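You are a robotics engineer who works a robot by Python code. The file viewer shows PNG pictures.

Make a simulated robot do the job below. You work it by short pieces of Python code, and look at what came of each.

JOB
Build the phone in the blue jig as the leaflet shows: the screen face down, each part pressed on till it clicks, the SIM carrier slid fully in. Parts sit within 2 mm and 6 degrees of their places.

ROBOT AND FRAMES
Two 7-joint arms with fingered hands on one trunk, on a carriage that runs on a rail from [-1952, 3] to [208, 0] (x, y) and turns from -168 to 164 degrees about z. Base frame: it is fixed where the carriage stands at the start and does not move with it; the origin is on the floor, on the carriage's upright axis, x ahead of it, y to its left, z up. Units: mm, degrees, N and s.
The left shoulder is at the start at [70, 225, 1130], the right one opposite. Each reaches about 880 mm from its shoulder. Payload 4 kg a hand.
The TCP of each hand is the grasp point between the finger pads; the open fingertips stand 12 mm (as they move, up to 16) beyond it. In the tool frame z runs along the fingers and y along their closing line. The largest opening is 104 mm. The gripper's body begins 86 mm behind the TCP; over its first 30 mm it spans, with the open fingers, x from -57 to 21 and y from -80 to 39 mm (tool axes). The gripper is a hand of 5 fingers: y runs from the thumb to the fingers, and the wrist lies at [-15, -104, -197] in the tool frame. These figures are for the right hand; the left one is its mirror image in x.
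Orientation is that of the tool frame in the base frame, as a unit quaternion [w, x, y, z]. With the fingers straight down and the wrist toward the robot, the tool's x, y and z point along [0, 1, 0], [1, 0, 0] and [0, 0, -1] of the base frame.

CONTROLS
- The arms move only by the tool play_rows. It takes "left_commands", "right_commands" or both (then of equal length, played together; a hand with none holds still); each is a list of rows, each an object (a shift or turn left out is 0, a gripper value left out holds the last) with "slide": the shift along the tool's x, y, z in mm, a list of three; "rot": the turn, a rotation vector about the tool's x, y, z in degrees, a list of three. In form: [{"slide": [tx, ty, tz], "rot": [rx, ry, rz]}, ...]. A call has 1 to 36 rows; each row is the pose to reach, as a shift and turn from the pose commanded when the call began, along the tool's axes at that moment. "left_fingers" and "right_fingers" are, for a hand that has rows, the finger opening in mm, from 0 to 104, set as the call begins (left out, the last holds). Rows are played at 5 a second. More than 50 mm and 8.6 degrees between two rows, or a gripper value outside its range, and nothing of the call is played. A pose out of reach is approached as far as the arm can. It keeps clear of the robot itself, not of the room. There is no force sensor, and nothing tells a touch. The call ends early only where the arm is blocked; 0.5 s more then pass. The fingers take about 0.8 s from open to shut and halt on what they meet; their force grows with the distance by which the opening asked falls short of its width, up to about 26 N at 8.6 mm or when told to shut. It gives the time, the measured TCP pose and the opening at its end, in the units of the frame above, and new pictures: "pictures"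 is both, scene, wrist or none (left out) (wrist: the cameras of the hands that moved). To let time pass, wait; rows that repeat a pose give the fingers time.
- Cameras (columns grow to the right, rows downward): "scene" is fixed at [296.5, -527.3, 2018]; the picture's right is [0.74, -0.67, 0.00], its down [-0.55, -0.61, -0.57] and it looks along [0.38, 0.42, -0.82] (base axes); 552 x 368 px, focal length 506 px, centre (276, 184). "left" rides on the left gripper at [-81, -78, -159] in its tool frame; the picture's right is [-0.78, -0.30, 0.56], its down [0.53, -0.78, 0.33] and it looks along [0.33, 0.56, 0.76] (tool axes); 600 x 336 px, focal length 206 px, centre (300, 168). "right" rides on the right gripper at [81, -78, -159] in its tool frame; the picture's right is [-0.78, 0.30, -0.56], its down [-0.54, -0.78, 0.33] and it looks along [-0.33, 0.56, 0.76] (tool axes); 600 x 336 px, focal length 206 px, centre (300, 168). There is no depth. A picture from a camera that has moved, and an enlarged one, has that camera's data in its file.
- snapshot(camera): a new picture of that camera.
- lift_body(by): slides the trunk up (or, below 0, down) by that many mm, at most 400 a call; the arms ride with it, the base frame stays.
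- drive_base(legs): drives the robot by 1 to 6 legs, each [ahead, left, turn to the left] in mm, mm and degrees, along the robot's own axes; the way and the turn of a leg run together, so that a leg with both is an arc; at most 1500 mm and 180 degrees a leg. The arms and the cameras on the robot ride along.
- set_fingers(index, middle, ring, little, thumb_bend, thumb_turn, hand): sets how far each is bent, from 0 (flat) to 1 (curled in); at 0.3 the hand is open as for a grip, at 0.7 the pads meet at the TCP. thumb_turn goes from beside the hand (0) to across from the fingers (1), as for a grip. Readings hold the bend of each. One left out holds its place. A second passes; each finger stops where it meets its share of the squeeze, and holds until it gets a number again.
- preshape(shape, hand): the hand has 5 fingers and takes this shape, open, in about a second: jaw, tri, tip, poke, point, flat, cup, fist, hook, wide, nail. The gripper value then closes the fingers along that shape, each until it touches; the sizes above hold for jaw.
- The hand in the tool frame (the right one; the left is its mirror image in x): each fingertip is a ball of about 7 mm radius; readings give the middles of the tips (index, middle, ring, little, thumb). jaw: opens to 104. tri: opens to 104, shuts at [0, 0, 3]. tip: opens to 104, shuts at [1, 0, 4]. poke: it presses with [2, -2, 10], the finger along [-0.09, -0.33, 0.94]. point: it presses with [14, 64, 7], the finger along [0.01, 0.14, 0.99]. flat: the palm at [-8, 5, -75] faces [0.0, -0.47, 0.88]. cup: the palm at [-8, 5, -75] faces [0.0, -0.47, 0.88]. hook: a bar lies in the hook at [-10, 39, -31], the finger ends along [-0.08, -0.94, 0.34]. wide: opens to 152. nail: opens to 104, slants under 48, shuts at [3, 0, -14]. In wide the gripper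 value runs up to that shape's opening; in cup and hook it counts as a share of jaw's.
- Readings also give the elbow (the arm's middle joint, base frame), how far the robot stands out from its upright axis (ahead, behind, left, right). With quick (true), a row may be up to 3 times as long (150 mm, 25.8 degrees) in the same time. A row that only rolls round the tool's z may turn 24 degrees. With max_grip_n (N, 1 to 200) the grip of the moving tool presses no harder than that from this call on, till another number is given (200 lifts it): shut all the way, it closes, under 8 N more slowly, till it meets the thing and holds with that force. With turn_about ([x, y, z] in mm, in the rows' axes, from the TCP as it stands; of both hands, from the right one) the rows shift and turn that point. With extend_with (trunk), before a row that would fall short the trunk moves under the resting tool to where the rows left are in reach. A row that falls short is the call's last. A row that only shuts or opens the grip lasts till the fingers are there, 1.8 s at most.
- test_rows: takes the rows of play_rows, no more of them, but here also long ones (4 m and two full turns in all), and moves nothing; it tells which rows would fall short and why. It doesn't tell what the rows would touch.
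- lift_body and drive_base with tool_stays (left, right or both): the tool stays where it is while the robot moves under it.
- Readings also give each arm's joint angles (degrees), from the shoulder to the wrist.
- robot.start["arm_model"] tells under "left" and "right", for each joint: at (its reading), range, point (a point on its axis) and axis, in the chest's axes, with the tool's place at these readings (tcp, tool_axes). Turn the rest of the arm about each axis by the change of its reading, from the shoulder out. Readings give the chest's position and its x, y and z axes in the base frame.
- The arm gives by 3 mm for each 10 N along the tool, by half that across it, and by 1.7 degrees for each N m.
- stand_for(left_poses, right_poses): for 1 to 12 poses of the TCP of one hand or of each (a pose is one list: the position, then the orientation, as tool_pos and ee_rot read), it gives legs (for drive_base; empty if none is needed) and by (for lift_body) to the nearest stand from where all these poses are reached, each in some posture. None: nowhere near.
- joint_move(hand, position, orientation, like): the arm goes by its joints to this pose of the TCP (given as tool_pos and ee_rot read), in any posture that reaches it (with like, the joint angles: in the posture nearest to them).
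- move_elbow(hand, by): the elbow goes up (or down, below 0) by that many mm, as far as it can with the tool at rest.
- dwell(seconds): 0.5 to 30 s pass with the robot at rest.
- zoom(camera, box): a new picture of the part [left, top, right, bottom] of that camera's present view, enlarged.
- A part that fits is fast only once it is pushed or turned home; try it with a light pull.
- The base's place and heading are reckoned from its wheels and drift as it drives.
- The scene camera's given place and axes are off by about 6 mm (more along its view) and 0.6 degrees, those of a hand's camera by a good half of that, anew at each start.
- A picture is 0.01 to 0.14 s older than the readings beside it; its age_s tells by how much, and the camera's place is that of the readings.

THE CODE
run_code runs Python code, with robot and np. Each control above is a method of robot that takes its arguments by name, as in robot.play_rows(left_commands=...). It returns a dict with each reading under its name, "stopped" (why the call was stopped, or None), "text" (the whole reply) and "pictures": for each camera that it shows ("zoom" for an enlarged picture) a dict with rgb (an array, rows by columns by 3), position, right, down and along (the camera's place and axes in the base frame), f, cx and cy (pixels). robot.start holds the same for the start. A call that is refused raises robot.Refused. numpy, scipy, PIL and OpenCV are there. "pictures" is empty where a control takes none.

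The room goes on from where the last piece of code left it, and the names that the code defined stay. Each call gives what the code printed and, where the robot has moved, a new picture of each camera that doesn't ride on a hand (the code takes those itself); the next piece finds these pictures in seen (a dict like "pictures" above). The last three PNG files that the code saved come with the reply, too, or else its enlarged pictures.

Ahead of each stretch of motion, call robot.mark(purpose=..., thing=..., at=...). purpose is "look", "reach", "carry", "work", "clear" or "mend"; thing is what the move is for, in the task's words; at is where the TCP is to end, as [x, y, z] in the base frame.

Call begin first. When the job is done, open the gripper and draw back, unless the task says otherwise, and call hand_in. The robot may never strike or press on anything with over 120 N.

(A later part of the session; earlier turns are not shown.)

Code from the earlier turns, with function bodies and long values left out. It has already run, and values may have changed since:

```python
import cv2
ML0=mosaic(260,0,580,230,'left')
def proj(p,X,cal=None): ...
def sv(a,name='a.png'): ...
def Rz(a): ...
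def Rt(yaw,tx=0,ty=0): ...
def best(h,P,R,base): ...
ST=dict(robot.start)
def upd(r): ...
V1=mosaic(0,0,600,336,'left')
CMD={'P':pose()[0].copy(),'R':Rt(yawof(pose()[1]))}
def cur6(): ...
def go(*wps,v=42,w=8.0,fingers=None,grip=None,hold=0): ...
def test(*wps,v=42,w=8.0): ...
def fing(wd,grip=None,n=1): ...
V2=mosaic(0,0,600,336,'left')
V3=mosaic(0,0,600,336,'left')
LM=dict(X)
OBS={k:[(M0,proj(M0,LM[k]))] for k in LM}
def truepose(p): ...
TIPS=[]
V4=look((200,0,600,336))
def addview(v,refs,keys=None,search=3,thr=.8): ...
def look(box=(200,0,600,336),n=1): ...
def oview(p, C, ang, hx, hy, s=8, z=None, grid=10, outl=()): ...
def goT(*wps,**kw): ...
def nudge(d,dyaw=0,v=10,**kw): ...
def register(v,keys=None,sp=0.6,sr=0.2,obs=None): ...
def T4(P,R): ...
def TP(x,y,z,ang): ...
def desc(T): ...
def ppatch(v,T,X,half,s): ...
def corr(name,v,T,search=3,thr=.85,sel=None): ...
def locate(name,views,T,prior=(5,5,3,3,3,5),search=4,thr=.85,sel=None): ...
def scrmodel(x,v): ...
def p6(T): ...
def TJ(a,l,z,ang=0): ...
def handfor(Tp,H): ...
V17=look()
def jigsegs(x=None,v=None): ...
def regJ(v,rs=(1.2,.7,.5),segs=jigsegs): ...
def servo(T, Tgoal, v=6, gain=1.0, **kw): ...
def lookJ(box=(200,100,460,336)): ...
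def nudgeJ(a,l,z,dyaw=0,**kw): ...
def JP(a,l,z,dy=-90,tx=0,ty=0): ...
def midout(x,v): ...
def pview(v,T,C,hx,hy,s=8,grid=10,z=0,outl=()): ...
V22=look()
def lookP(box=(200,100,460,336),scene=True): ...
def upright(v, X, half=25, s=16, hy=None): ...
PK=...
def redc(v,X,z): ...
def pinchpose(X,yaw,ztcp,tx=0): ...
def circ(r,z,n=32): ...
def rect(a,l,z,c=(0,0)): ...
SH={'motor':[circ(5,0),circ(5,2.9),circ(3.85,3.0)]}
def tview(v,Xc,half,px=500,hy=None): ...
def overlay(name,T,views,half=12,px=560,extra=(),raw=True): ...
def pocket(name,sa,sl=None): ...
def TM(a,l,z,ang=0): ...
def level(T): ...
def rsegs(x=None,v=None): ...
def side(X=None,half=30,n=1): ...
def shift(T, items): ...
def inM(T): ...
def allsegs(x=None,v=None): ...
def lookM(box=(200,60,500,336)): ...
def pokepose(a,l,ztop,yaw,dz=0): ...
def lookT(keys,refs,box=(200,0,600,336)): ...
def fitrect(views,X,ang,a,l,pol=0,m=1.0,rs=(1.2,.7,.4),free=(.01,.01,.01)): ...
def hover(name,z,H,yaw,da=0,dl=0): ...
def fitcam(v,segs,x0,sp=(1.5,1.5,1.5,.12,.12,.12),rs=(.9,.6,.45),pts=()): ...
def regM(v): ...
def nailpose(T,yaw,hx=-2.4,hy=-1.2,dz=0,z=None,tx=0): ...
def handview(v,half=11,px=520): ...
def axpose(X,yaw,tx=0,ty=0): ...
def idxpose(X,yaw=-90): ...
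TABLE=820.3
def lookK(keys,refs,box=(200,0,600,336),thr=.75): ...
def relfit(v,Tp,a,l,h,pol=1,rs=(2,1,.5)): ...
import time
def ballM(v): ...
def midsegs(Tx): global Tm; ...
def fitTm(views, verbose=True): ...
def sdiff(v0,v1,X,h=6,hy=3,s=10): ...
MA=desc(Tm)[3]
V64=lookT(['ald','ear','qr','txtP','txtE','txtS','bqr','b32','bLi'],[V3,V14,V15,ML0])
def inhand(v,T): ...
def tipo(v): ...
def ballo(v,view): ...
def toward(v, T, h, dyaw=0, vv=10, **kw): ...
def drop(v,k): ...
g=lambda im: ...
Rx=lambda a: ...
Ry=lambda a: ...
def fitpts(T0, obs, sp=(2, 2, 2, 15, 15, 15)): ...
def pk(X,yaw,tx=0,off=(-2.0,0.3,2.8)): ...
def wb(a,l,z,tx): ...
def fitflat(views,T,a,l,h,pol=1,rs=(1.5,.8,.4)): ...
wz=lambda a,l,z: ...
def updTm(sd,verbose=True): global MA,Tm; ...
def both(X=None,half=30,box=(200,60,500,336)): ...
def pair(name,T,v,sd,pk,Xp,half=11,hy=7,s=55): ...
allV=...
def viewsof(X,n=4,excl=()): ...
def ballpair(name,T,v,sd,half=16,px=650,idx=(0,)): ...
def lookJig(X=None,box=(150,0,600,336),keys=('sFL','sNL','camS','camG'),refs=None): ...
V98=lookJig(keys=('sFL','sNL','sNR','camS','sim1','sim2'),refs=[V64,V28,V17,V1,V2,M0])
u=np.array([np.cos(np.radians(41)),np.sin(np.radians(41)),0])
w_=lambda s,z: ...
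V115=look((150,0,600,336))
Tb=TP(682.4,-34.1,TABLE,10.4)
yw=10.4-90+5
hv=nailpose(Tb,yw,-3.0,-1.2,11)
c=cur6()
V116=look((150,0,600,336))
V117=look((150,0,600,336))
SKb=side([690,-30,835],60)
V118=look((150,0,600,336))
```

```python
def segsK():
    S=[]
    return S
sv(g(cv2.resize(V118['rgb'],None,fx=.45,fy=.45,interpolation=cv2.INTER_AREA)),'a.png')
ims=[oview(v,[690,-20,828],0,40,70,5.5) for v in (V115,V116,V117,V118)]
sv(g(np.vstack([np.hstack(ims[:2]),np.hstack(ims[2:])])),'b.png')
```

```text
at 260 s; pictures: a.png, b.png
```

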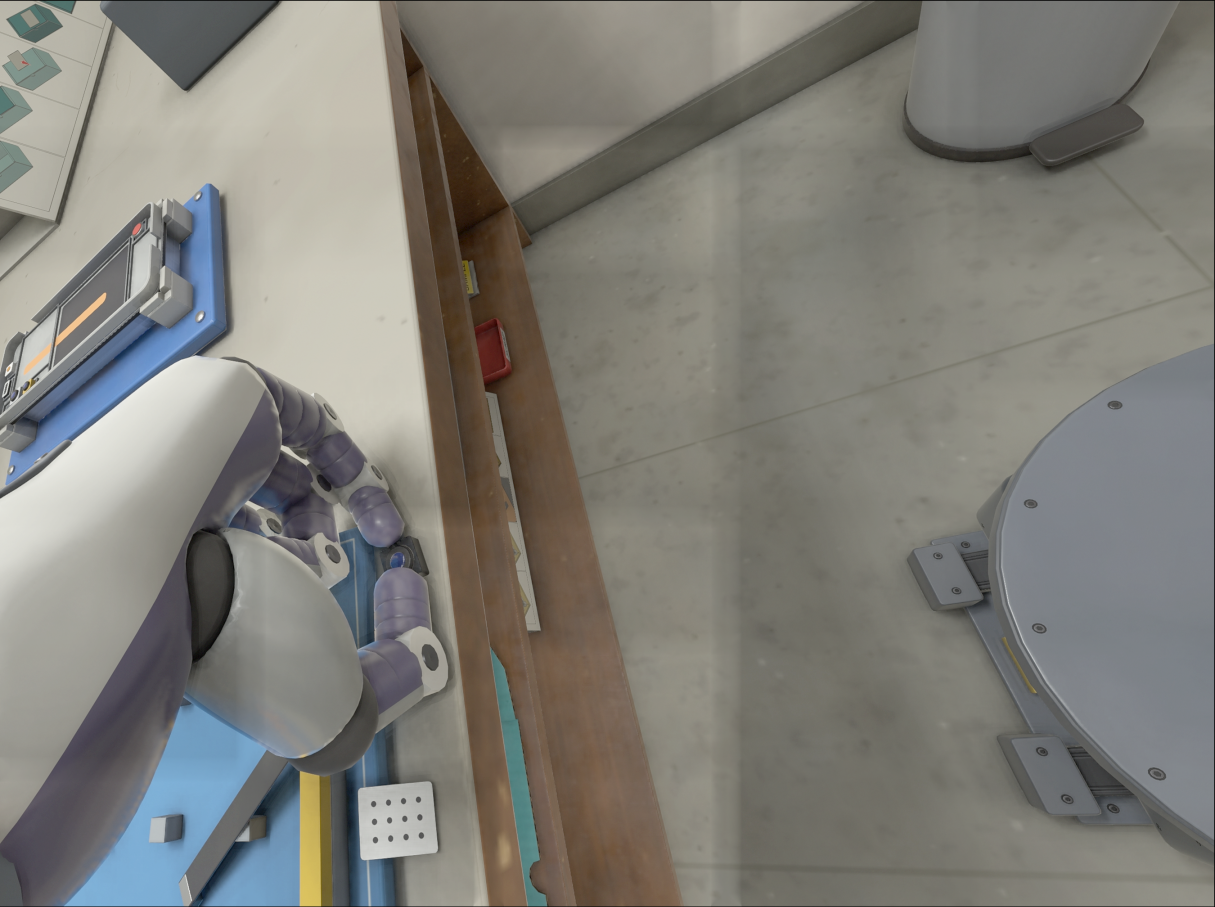

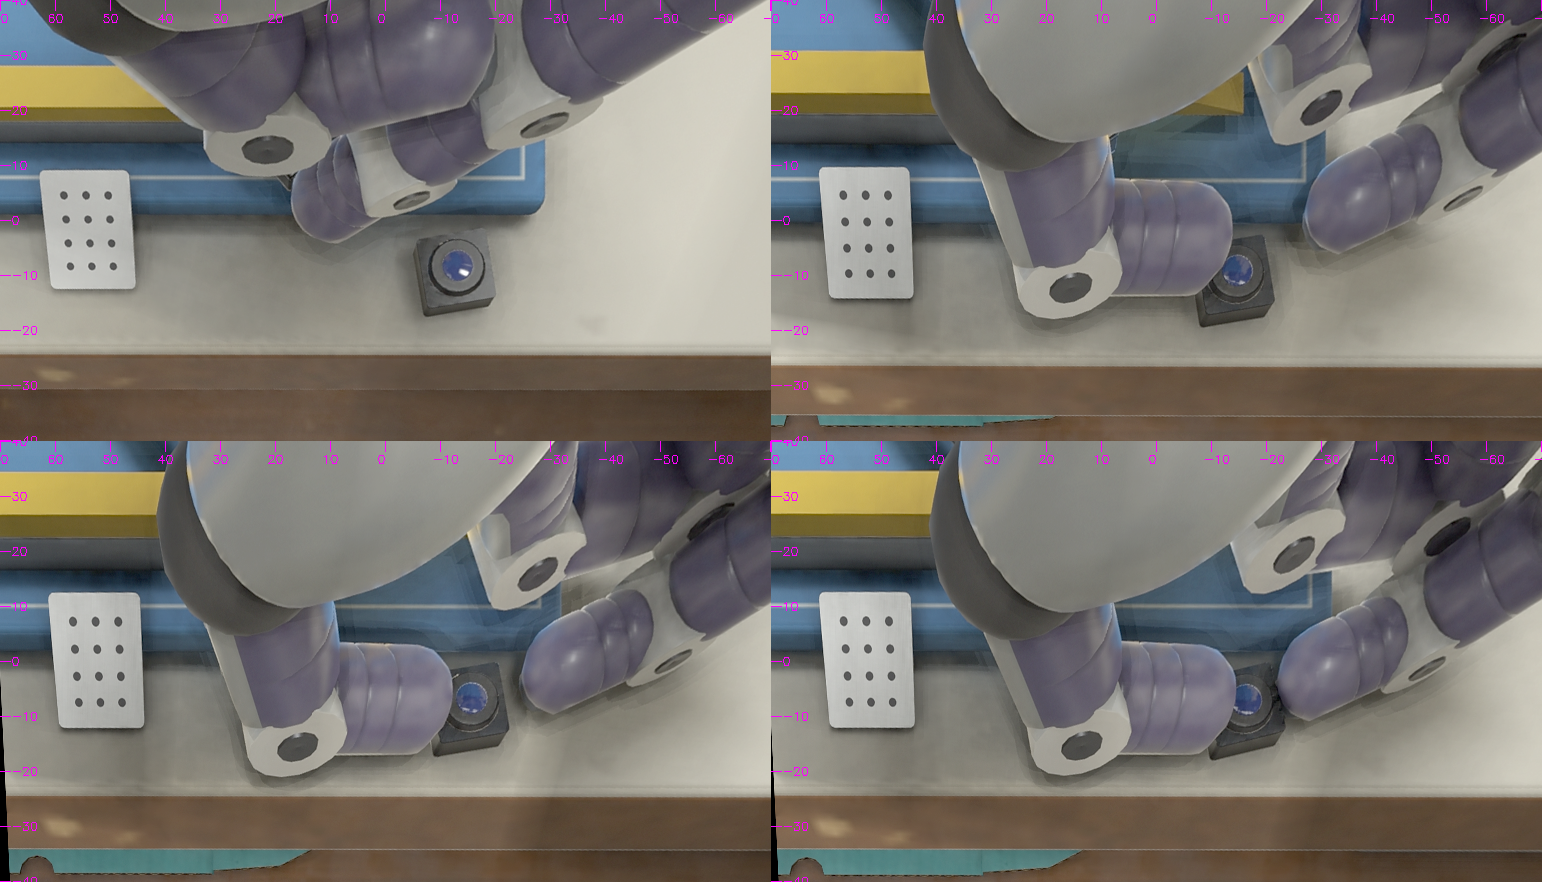

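```python
def ovpt(v,C,hx,hy,s,px,z=828): return proj(v,np.array([C[0]+hx-px[1]/s,C[1]+hy-px[0]/s,z],float))
for v,px in((V116,(535,181)),(V117,(540,165)),(V118,(540,165))):
    v['dp']=np.zeros(6); ob=[(LM['matNR'],ovpt(v,[690,-20],40,70,5.5,px))]
    addview(v,[V98,V17,V1,V64],keys=['sNL','sNR','sFL'],search=5,thr=.75)
    ob+=[(LM[k],uv) for k in('sNL','sNR','sFL') for p,uv in OBS[k] if p is v]
    register(v,obs=ob,sp=2,sr=.12); x,n=fitcam(v,allsegs(),v['dp'],sp=(2,2,2,.12,.12,.12),pts=ob); print(n,x,truepose(v)[0])
x=fitrect([V116],[682.4,-34.1,824.5],10.4,13,13,0,rs=(1,.7,.4)); Tb=TP(x[0],x[1],TABLE,x[2])
print([desc(inhand(v,Tb))[:3] for v in(V116,V117,V118)])
sv(ballpair('camB',Tb,V118,SKb,22,700,(0,1)),'a.png')
```

```text
sNL 0.90 [-0.  -1.6]; sNR 0.87 [ 0.1 -1.8]; 
reg n 3 dp [ 0.62  1.77  0.01  0.03  0.02 -0.12] rms 0.42 true [685.82 -33.93 823.71] -cmd [0.46 0.82 9.71]
54.08494667097608 [ 0.79  1.18 -0.16 -0.02  0.03 -0.04] [685.99 -34.52 823.54]
sNL 0.89 [ 4.  -4.5]; 
reg n 2 dp [-0.85  1.9  -1.85  0.03  0.01 -0.11] rms 0.22 true [684.85 -34.2  815.45] -cmd [-0.5   0.56  1.45]
41.45027487102985 [ 0.33  0.9  -2.45 -0.07  0.01 -0.16] [686.03 -35.2  814.85]
sNL 0.89 [ 4.2 -4.9]; 
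reg n 2 dp [-0.64  1.78 -2.11  0.03  0.02 -0.1 ] rms 0.21 true [684.66 -33.82 814.79] -cmd [-0.69  0.94  0.79]
46.096164171059804 [-0.41  1.14 -2.2   0.01  0.01 -0.02] [684.89 -34.46 814.7 ]
fit [683.02 -34.17   9.69  13.    13.   824.5 ] n 32 inl 0.88 mad 0.06
[array([-2.76, -1.12,  3.25]), array([-2.65, -1.77, -5.45]), array([-1.74, -0.77, -5.59])]
at 260 s; pictures: a.png
```

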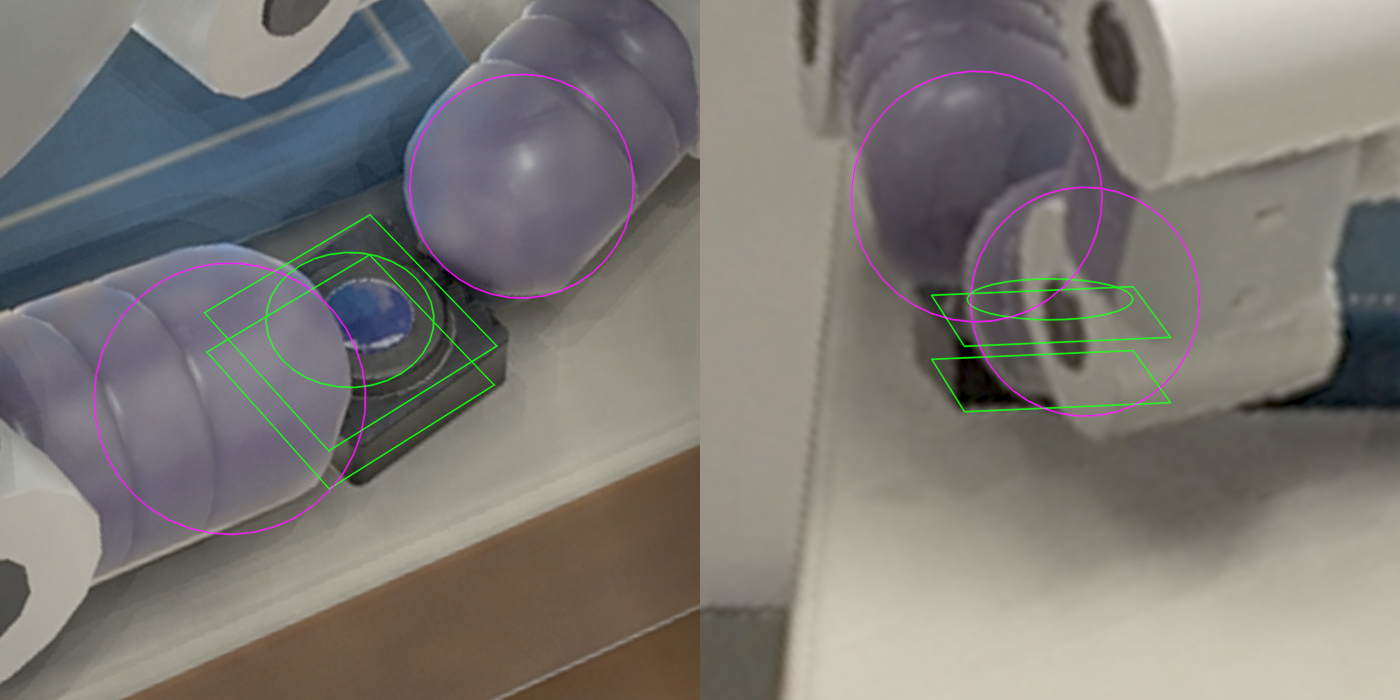

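```python
fing(0,10)
time.sleep(1); v0=look((200,60,500,336))
robot.mark(purpose='carry',thing='black camera',at=list(TM(*PK['camB'],-2)[:3,3]))
nudge([0,-1,12],v=8)
time.sleep(1); SKb=side([690,-30,835],60); V119=look((150,0,600,336)); print(V119['tips'][[0,4]],V119['w'])
H=T4(np.array([-2.8,-1.0,-5.0]),Rt(yw).T@Rz(11.5)); T=T4(*truepose(V119))@H
sv(g(np.hstack([handview(v0,13,500),handview(V119,13,500),overlay('camB',T,[V119],13,500,raw=False)])),'a.png')
```

```text
w 9.6 [[-3.5, 11.8, -13.7], [9.6, -3.2, -56.5], [24.8, -4.7, -63.7], [36.8, -5.9, -69.3], [-3.5, -12.0, -15.0]] [ 0.04 -0.84  2.9 ]
t 263.3 at [684.3 -36.8 826.7] err [-1.06 -1.04  0.7 ] rot err [-0.02  0.11  0.11] w 9.1
side reg 7 [-0.8  -0.34  0.01 -0.07  0.1  -0.1 ]
[[ -3.2  12.1 -14.8]
 [ -3.5 -12.  -15. ]] 9.1
at 263 s; pictures: scene, a.png
```

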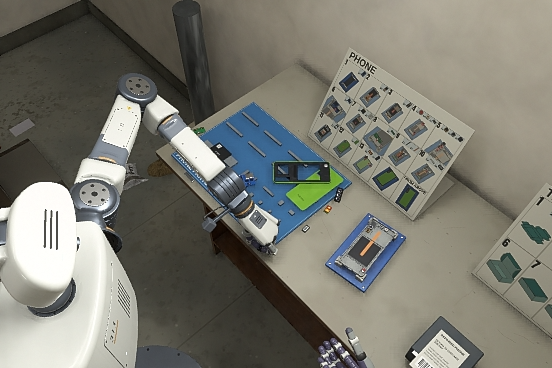

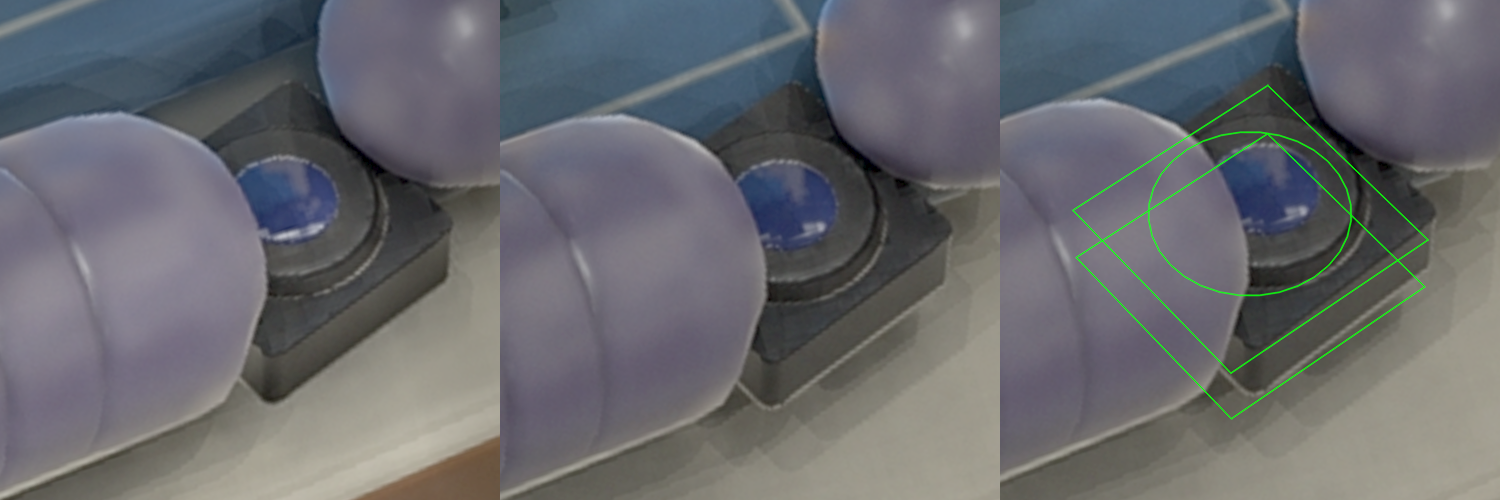

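```python
H=T4(np.array([-2.5,0.1,-5.3]),Rt(yw).T@Rz(12.5))
yw=yw+(MA-12.5); hv=hover('camB',8.5,H,yw); OFF=np.array([-0.3,0.3,0.3])
goT([686,-48,846,-75],[790,-130,868,-77],[hv[0]-12,hv[1]+3,862,yw],hv,v=34)
V120,sd=both(TM(*PK['camB'],5)[:3,3],30); T=T4(*truepose(V120))@H; print(inM(T),V120['tips'][[0,4]],V120['w'])
Xp=TM(*PK['camB'],6)[:3,3]
sv(pair('camB',T,V120,sd,pocket('camB',13.7),Xp,15,11,34),'a.png')
```

```text
t 266.0 at [ 953.5 -190.5  853.1] err [0.04 0.79 0.98] rot err [-0.14  0.22  0.1 ] w 9.1
side reg 7 [-0.74 -0.13  0.   -0.08  0.1  -0.11]
phone shift [-0.23 -0.48  0.17] n 9 rms 0.05
regM pts 8 inl 82 dp [-0.2   0.06 -0.49  0.18  0.07 -0.11] true [ 953.3  -190.44  852.61] -cmd [-0.16  0.85  0.49]
[69.32 26.23  8.7  -0.01  0.16  0.13] [[ -3.2  12.1 -14.8]
 [ -3.5 -12.  -15. ]] 9.1
at 266 s; pictures: scene, a.png
```

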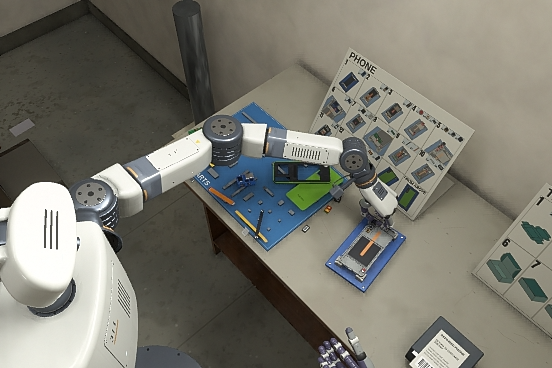

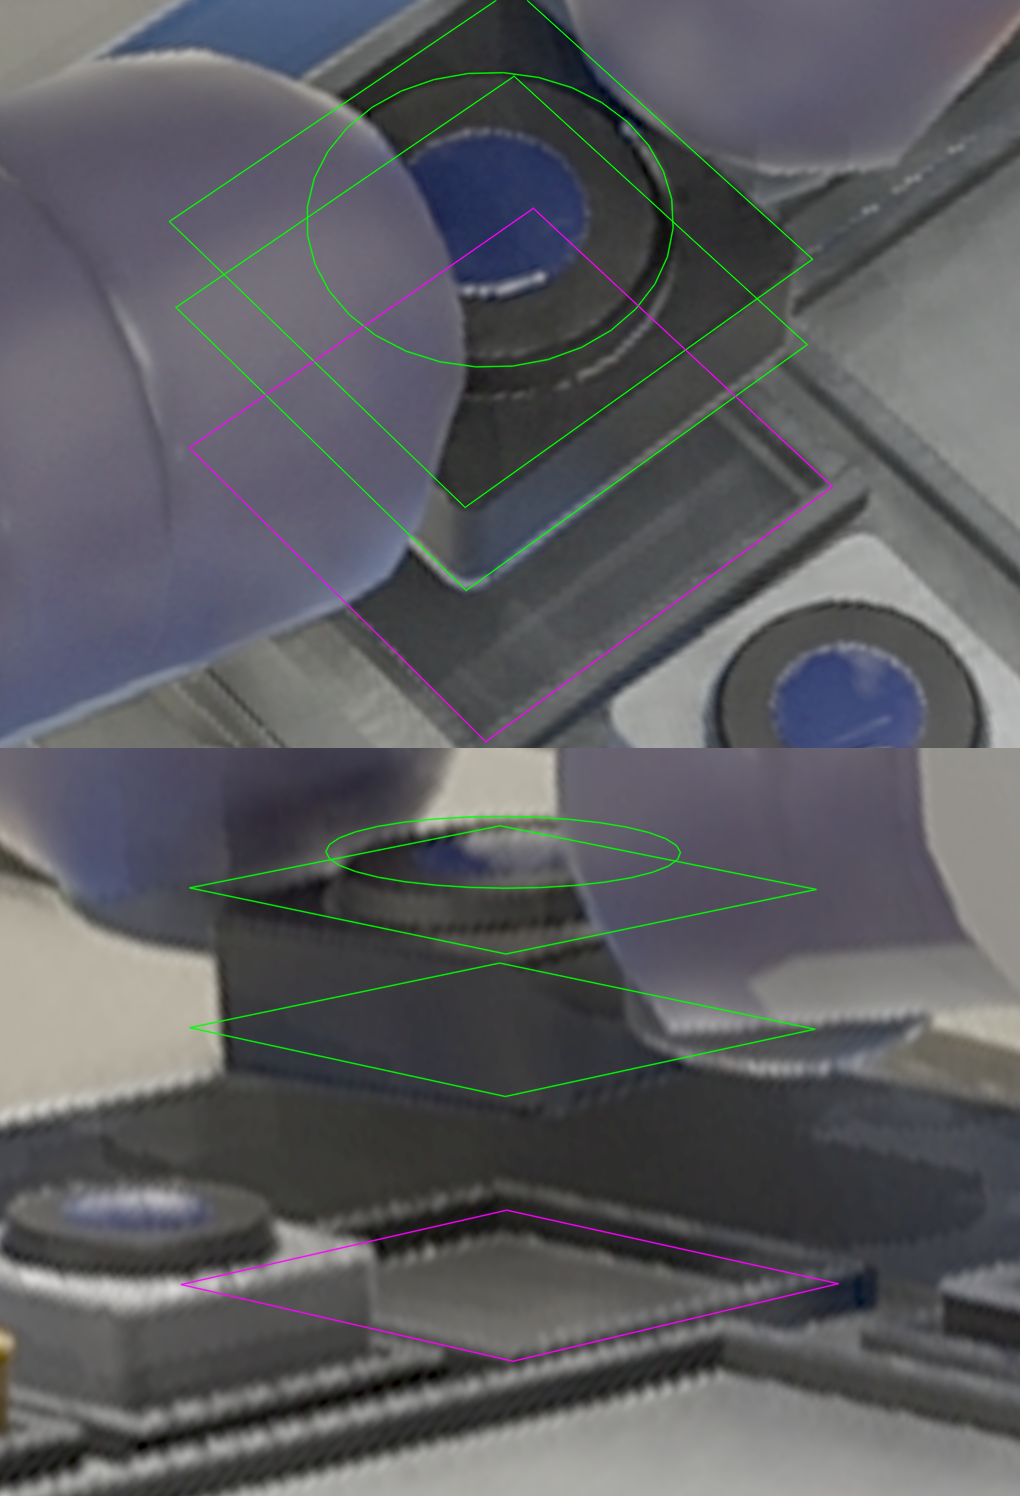

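```python
qa=upright(V120,Xp,15,34,11); qb=upright(sd,Xp,15,34,11); bs=np.array([7,14])
r_=6.25
obs=[(qa,[-r_,r_,4.3],(463,503),.25),(qa,[-r_,-r_,4.3],(797,258),.25),(qa,[-r_,r_,0],(466,586),.2),(qa,[-r_,-r_,0],(790,345),.2),(qa,[0,0,5.4],(487,213),.2),
     (qb,[-r_,r_,4.3],bs+(215,912-748),.25),(qb,[-r_,r_,0],bs+(227,1070-748),.25),(qb,[-r_,-r_,0],bs+(533,1113-748),.3),(qb,[0,0,5.4],bs+(500,857-748),.4)]
T2=fitpts(T,obs,sp=(2,2,2,6,6,6)); print(inM(T2))
sv(pair('camB',T2,V120,sd,pocket('camB',13.7),Xp,15,11,34),'a.png')
```

```text
res [ 0.2  0.3 -0.1  0.2 -0.2 -0.6 -0.1 -0.8  0.2  0.9  0.   0.7 -0.4 -1.1 -0.5 -0.   1.   0.5]
[70.03 25.73  7.79  0.09 -2.86 -1.85]
at 266 s; pictures: a.png
```

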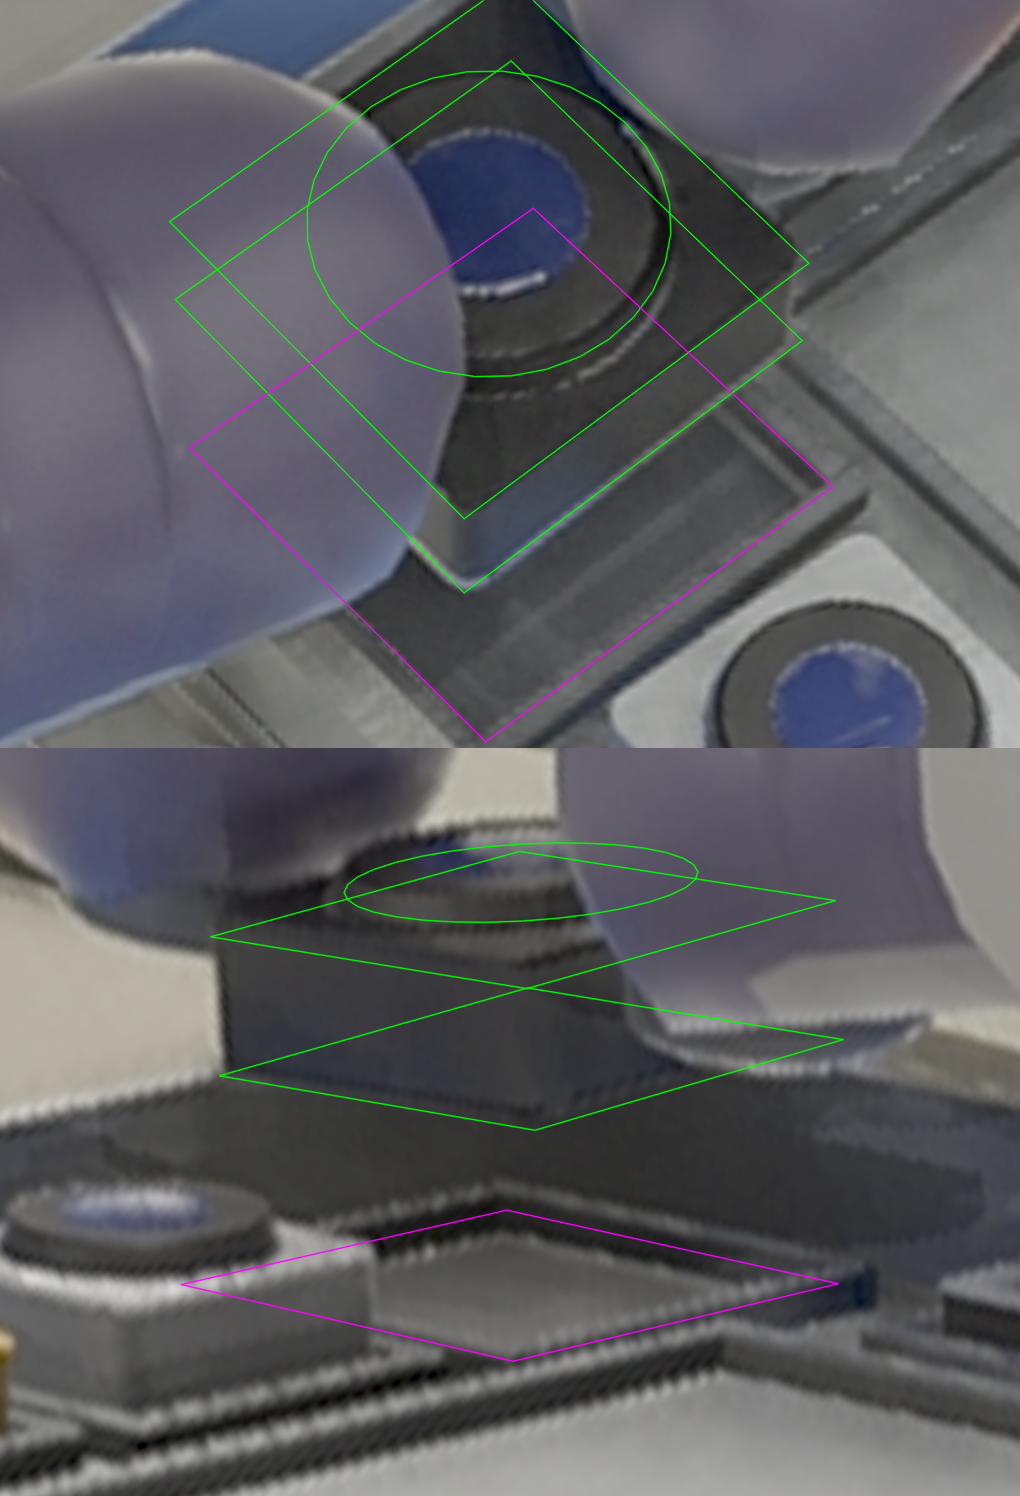

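```python
H=inhand(V120,T2)
nudgeJ(-0.4,0,-3.2,v=3)
V121,sd=both(TM(*PK['camB'],5)[:3,3],30); T=T4(*truepose(V121))@H; print(inM(T),V121['tips'][[0,4]],V121['w'])
sv(pair('camB',T,V121,sd,pocket('camB',13.7),TM(*PK['camB'],4.5)[:3,3],15,10,32),'a.png')
```

```text
t 266.8 at [ 951.5 -191.9  848.9] err [-1.56 -0.55 -0.02] rot err [0.  0.  0.1] w 9.0
side reg 7 [-0.79 -0.26 -0.12 -0.06  0.1  -0.11]
phone shift [-0.23 -0.49  0.17] n 9 rms 0.04
regM pts 7 inl 85 dp [ 1.14  1.26  0.92  0.1   0.16 -0.04] true [ 952.64 -190.64  849.82] -cmd [-0.42  0.7   0.9 ]
[69.34 25.63  4.99  0.16 -3.   -1.81] [[ -3.2  12.1 -14.8]
 [ -1.9 -11.9 -14.6]] 9.0
at 267 s; pictures: scene, a.png
```

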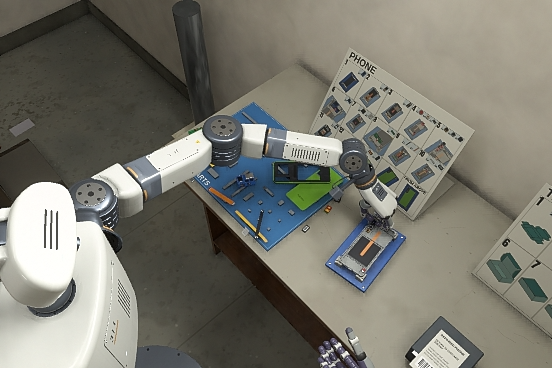

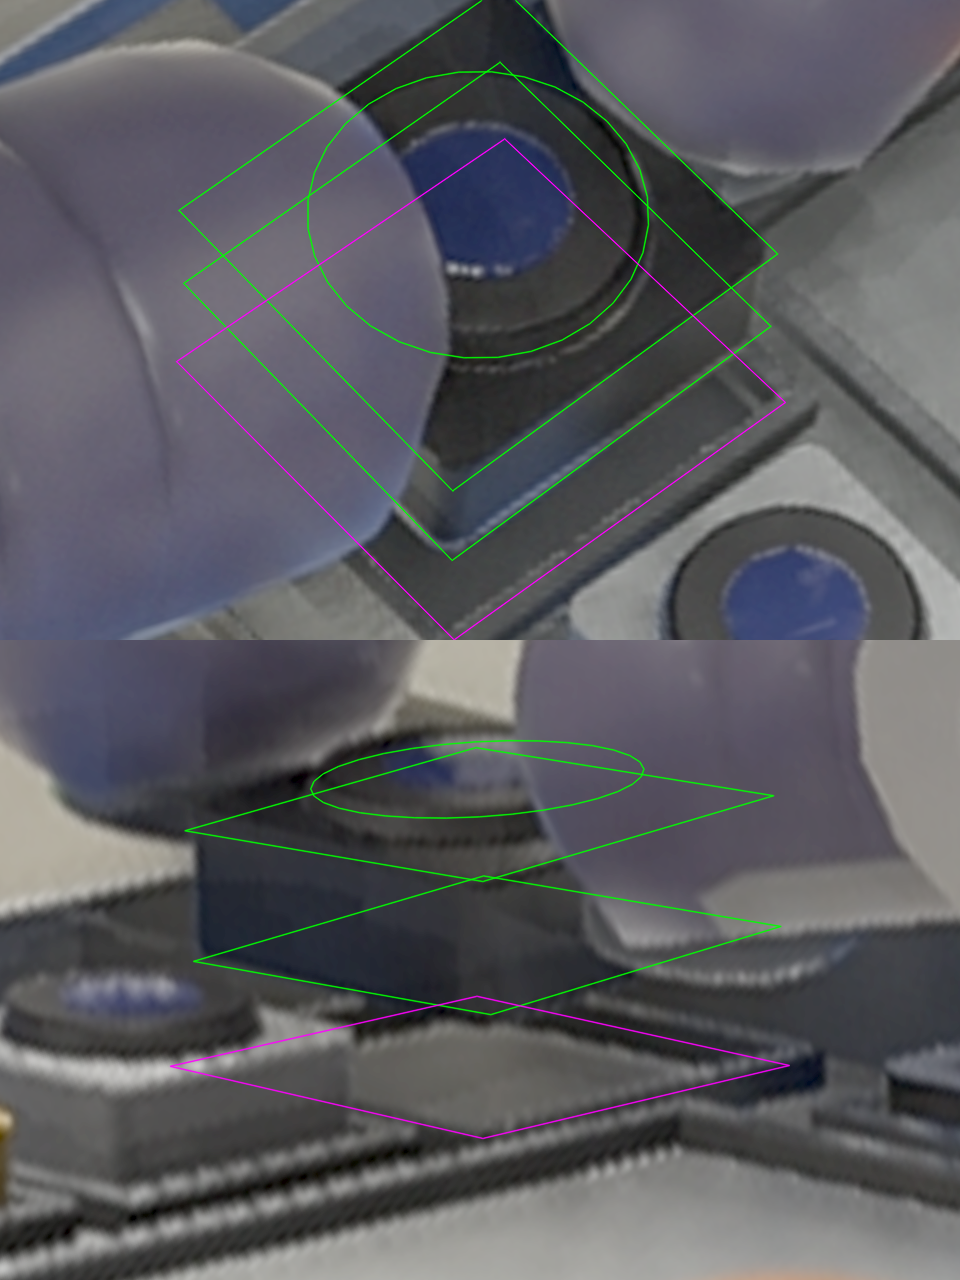

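```python
robot.mark(purpose='clear',thing='black camera',at=list(CMD['P']+[0,0,30]))
fing(15.5)
V122,sd=both(TM(*PK['camB'],5)[:3,3],30); T=TM(*PK['camB'],1.1); SDb2=sd
sv(pair('camB',T,V122,sd,pocket('camB',13.7),TM(*PK['camB'],3.5)[:3,3],15,10,32),'a.png')
```

```text
w 14.6 [[-2.7, 14.8, -13.0], [8.6, -4.3, -49.2], [25.3, -5.9, -58.3], [36.6, -6.4, -65.1], [-1.5, -14.5, -15.1]] [-1.66 -0.45 -0.02]
side reg 7 [-0.76 -0.26 -0.08 -0.07  0.1  -0.1 ]
phone shift [-0.24 -0.47  0.17] n 9 rms 0.04
regM pts 7 inl 85 dp [ 1.03  0.81  0.23  0.01  0.26 -0.1 ] true [ 952.43 -190.99  849.13] -cmd [-0.63  0.36  0.21]
at 268 s; pictures: scene, a.png
```

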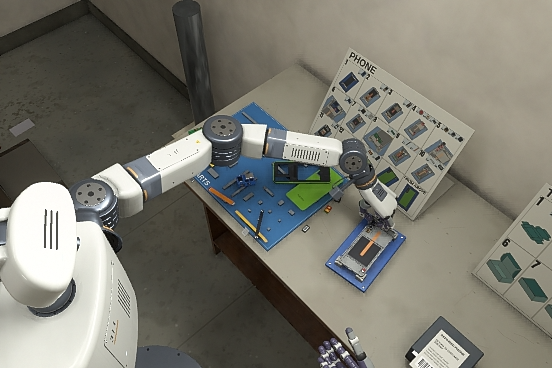

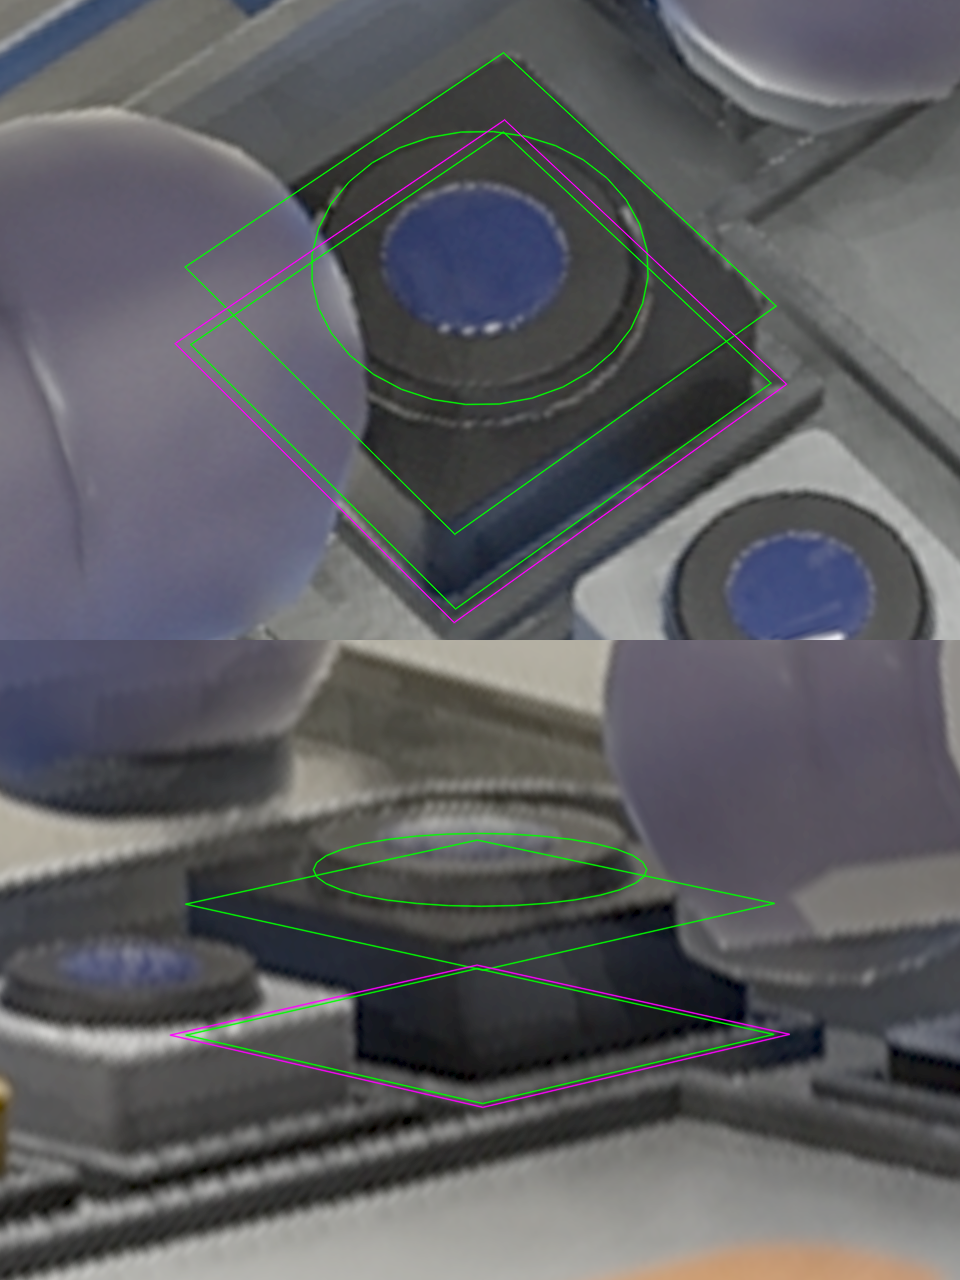

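```python
yw=cur6()[3]; OFFB=(-2.1,0.2,2.9)
def pM(a,l,z,yaw=None,tx=0): return pk(TM(a,l,z)[:3,3],yw if yaw is None else yaw,tx,OFFB)
a_,l_=PK['camB'][0],PK['camB'][1]+2.3
robot.mark(purpose='work',thing='black camera',at=pM(a_,l_,12.4)[:3])
OFF=np.array([0.6,0.8,0])
goT(pM(a_,l_,32),v=38)
upd(robot.preshape(shape='poke',hand='left'))
goT(pM(a_,l_,18),v=20); goT(pM(a_,l_,8.2),v=5,hold=1)
V123,sd=both(TM(*PK['camB'],5)[:3,3],30); print(ballM(V123),V123['tips'][0])
sv(ballpair('camB',TM(*PK['camB'],0),V123,sd,16,600),'a.png')
# the mainboard
Xm=np.array([795,160,837.]); ks=viewsof(Xm,6); print(ks)
sv(g(np.vstack([np.hstack([oview(allV[k],Xm,62,40,40,6) for k in ks[i:i+3]]) for i in(0,3)])),'b.png')
```

```text
t 268.8 at [ 951.2 -188.3  884.8] err [-0.67  1.16  0.68] rot err [0.  0.  0.1] w 15.0
t 271.2 at [ 952.  -188.7  870.5] err [0.16 0.77 0.38] rot err [0.  0.  0.1] w 0.1
t 272.4 at [ 950.5 -188.9  865.4] err [-1.32  0.58  5.08] rot err [-0.34 -0.03  0.22] w 0.1
side reg 7 [-1.57 -0.17  0.18 -0.06  0.06 -0.12]
phone shift [-0.08 -0.25  0.18] n 9 rms 0.05
regM pts 8 inl 99 dp [ 0.42  0.53 -0.11  0.07  0.06 -0.1 ] true [ 950.92 -188.37  865.29] -cmd [-0.9   1.11  4.98]
[66.8  28.24 13.38] [-2.8  0.2  2.7]
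['V22', 'V21', 'V4', 'V6', 'V2', 'V3']
at 273 s; pictures: scene, a.png, b.png
```

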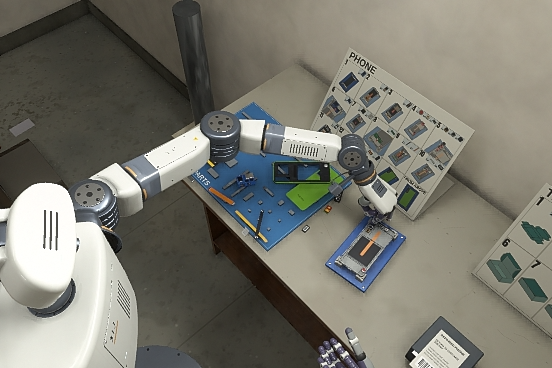

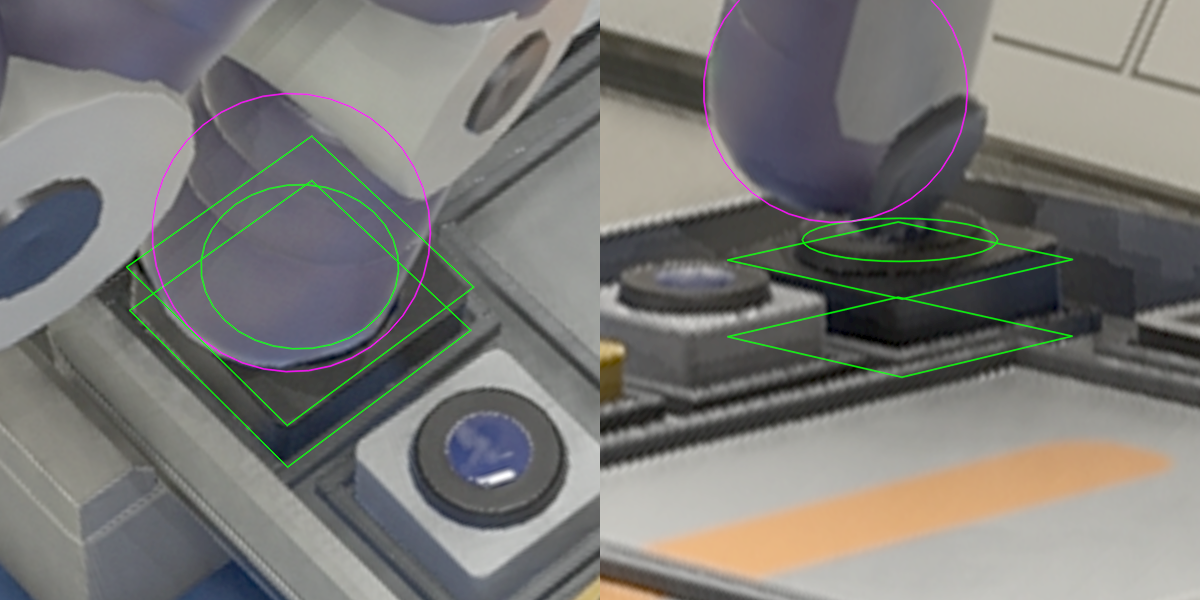

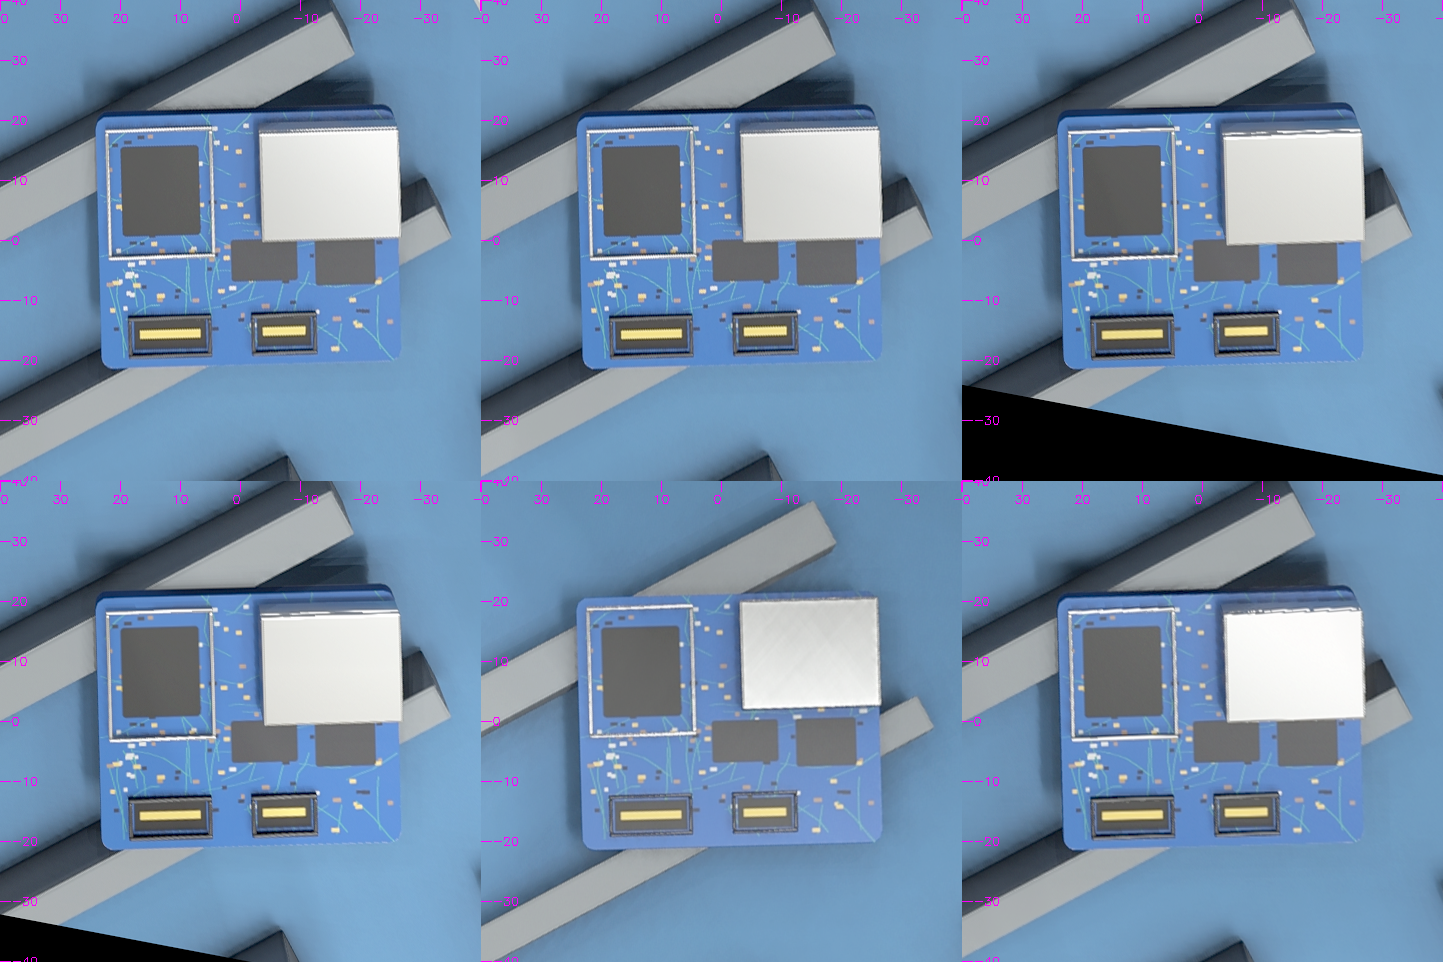

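```python
robot.mark(purpose='clear',thing='black camera',at=list(CMD['P']+[-5,10,28]))
c=cur6(); go([c[0],c[1],872,c[3]],[c[0]-5,c[1]+10,888,c[3]+5],v=30)
V124,sd=both(TM(*PK['camB'],5)[:3,3],30); print(sdiff(SDb2,sd,TM(PK['camB'][0]-3,PK['camB'][1]-5,5.5)[:3,3],3,1.5))
a=g(overlay('camB',TM(*PK['camB'],0),[SDb2,sd,V124],16,500,raw=False))
vs=[V22,V4,V2,V3,ML0]
xm=fitrect(vs,[795.7,158.5,837],63,42,50,0,m=3,free=(2,2,3),rs=(1.5,.8,.5))
Tmb=TP(xm[0],xm[1],835,xm[2]); hb=xm[5]-835
SH['main']=[rect(xm[3],xm[4],0),rect(xm[3],xm[4],hb)]
b=g(overlay('main',Tmb,[V22,ML0,V2],34,500,raw=False))
sv(np.vstack([a,b]),'a.png')
print(sorted({(round(w),tuple(t[0]),tuple(t[2])) for s_,w,t in TIPS if s_=='nail' and w>13})[-6:])
for y_ in(68,45): print(best('left',np.array([797,160,829.]),Rt(y_),(198,-36.2,1130)))
```

```text
t 273.5 at [ 947.1 -177.7  889.6] err [0.28 1.78 1.6 ] rot err [-0.11 -0.02 -0.16] w 0.1
side reg 7 [-1.07  0.05  0.58 -0.09  0.07 -0.09]
phone shift [-0.06 -0.45  0.18] n 9 rms 0.07
regM pts 9 inl 115 dp [-0.95  0.81 -0.53 -0.03  0.05 -0.  ] true [ 946.15 -176.89  889.07] -cmd [-0.67  2.59  1.07]
[0.28 1.17 0.83]
fit [796.06 159.11  63.61  40.91  49.99 836.93] n 632 inl 0.84 mad 0.05
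[(17, (np.float64(-2.9), np.float64(15.7), np.float64(-13.0)), (np.float64(-2.9), np.float64(-15.3), np.float64(-15.0))), (17, (np.float64(-2.6), np.float64(15.0), np.float64(-14.1)), (np.float64(-2.9), np.float64(-15.3), np.float64(-15.0))), (18, (np.float64(-3.0), np.float64(13.5), np.float64(-12.8)), (np.float64(-3.9), np.float64(-15.9), np.float64(-14.9))), (19, (np.float64(-3.2), np.float64(17.6), np.float64(-13.9)), (np.float64(-1.6), np.float64(-16.9), np.float64(-15.2))), (22, (np.float64(-2.4), np.float64(17.8), np.float64(-12.3)), (np.float64(-2.3), np.float64(-18.8), np.float64(-14.9))), (52, (np.float64(-0.8), np.float64(25.0), np.float64(-12.8)), (np.float64(1.2), np.float64(-46.1), np.float64(1.3)))]
(378, 18, array([-44., 121.,  10., 117.,  74., -79., 154.]), array([ 670.,  293., 1243.]))
(344, 20, array([  97.,   86., -118.,  124.,   47.,  -93.,  125.]), array([ 621.,  388., 1126.]))
at 273 s; pictures: scene, a.png
```

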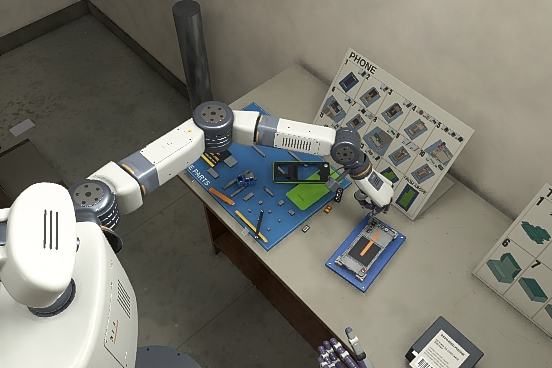

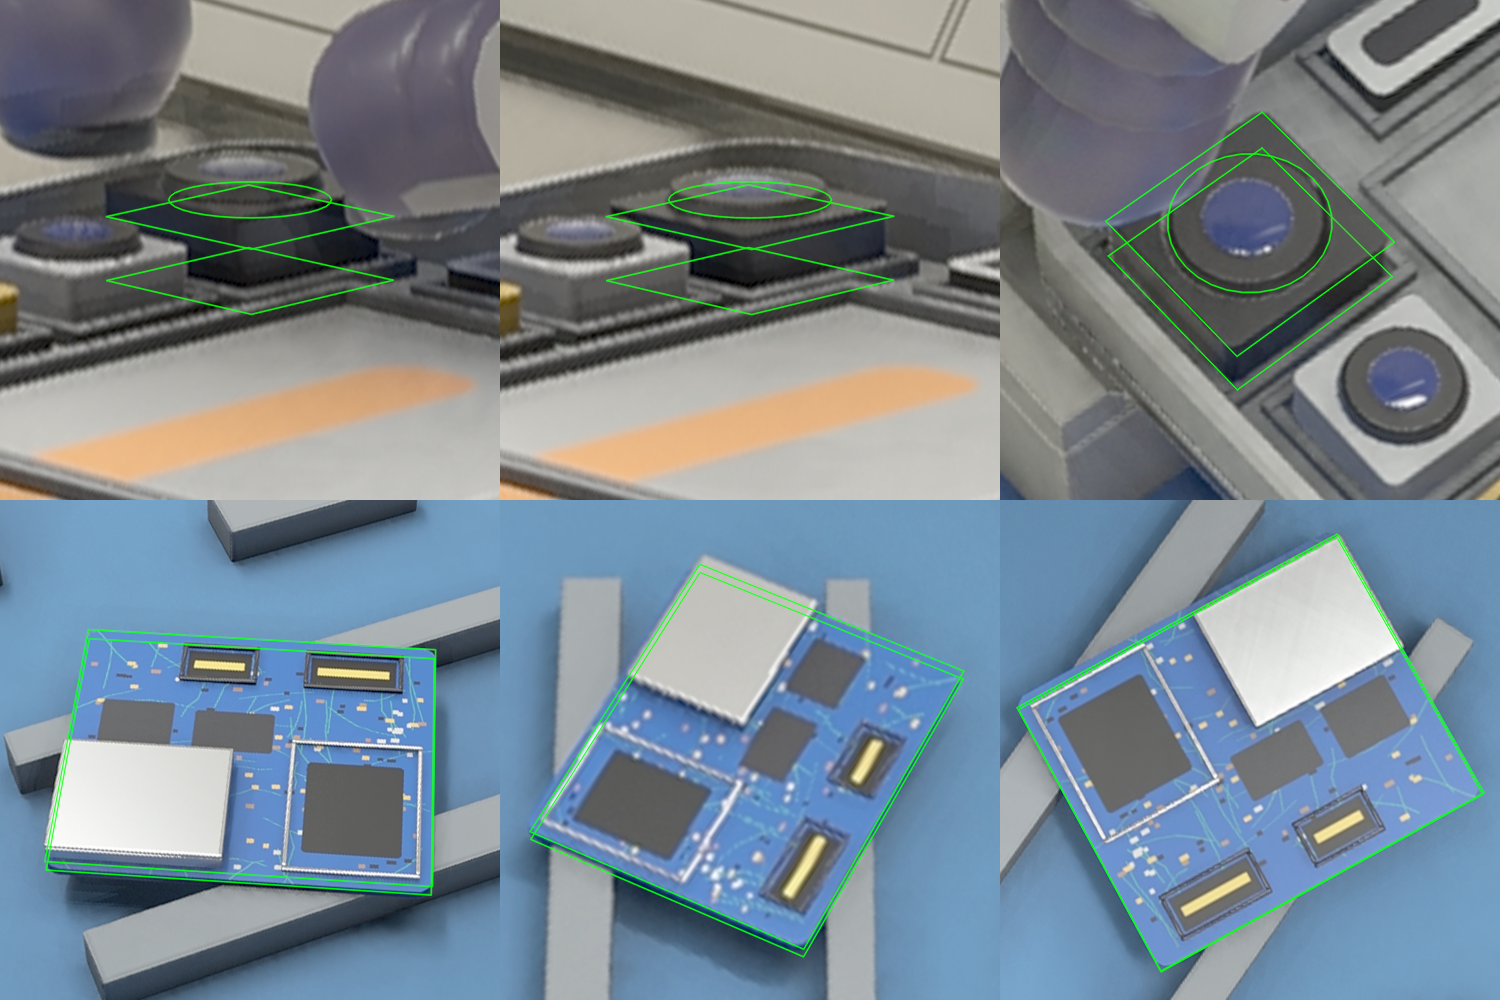

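```python
c0=np.array([796.06,159.11,0])+Rz(63.6)@[0.55,0,0]
xm=fitrect([V22,V4,V2,V3],[c0[0],c0[1],836.9],63.6,42,50,0,m=3,free=(.3,.3,1),rs=(.5,.4))
Tmb=TP(xm[0],xm[1],xm[5],xm[2])   # origin on the TOP face
SH['main']=[rect(42,50,0),rect(42,50,-1.9)]
sv(g(np.hstack([pview(v,Tmb,(0,0),25,29,13,grid=5,outl=SH['main'][:1]) for v in(V22,V2)])),'a.png')
yw=xm[2]+3
Tq=Tmb@TP(0,1.2,-1.9,0); hv=nailpose(Tq,yw,-2.7,-1.0,12)
test([900,-60,890,-20],[820,110,880,50],[hv[0],hv[1],860,yw],hv,v=40)
print(ST['left_joint angles'])
```

```text
fit [796.31 159.57  63.55  41.92  49.98 836.96] n 574 inl 0.98 mad 0.02
every row is in reach
left fingertips at the last pose, as now bent (base frame): [[795.0, 163.0, 837.0], [783.0, 162.0, 887.0], [767.0, 166.0, 895.0], [754.0, 169.0, 902.0], [797.0, 157.0, 881.0]]
[83.3, 44.5, -87.2, 61.5, 102.5, -51.9, -26.6]
at 273 s; pictures: scene, a.png
```

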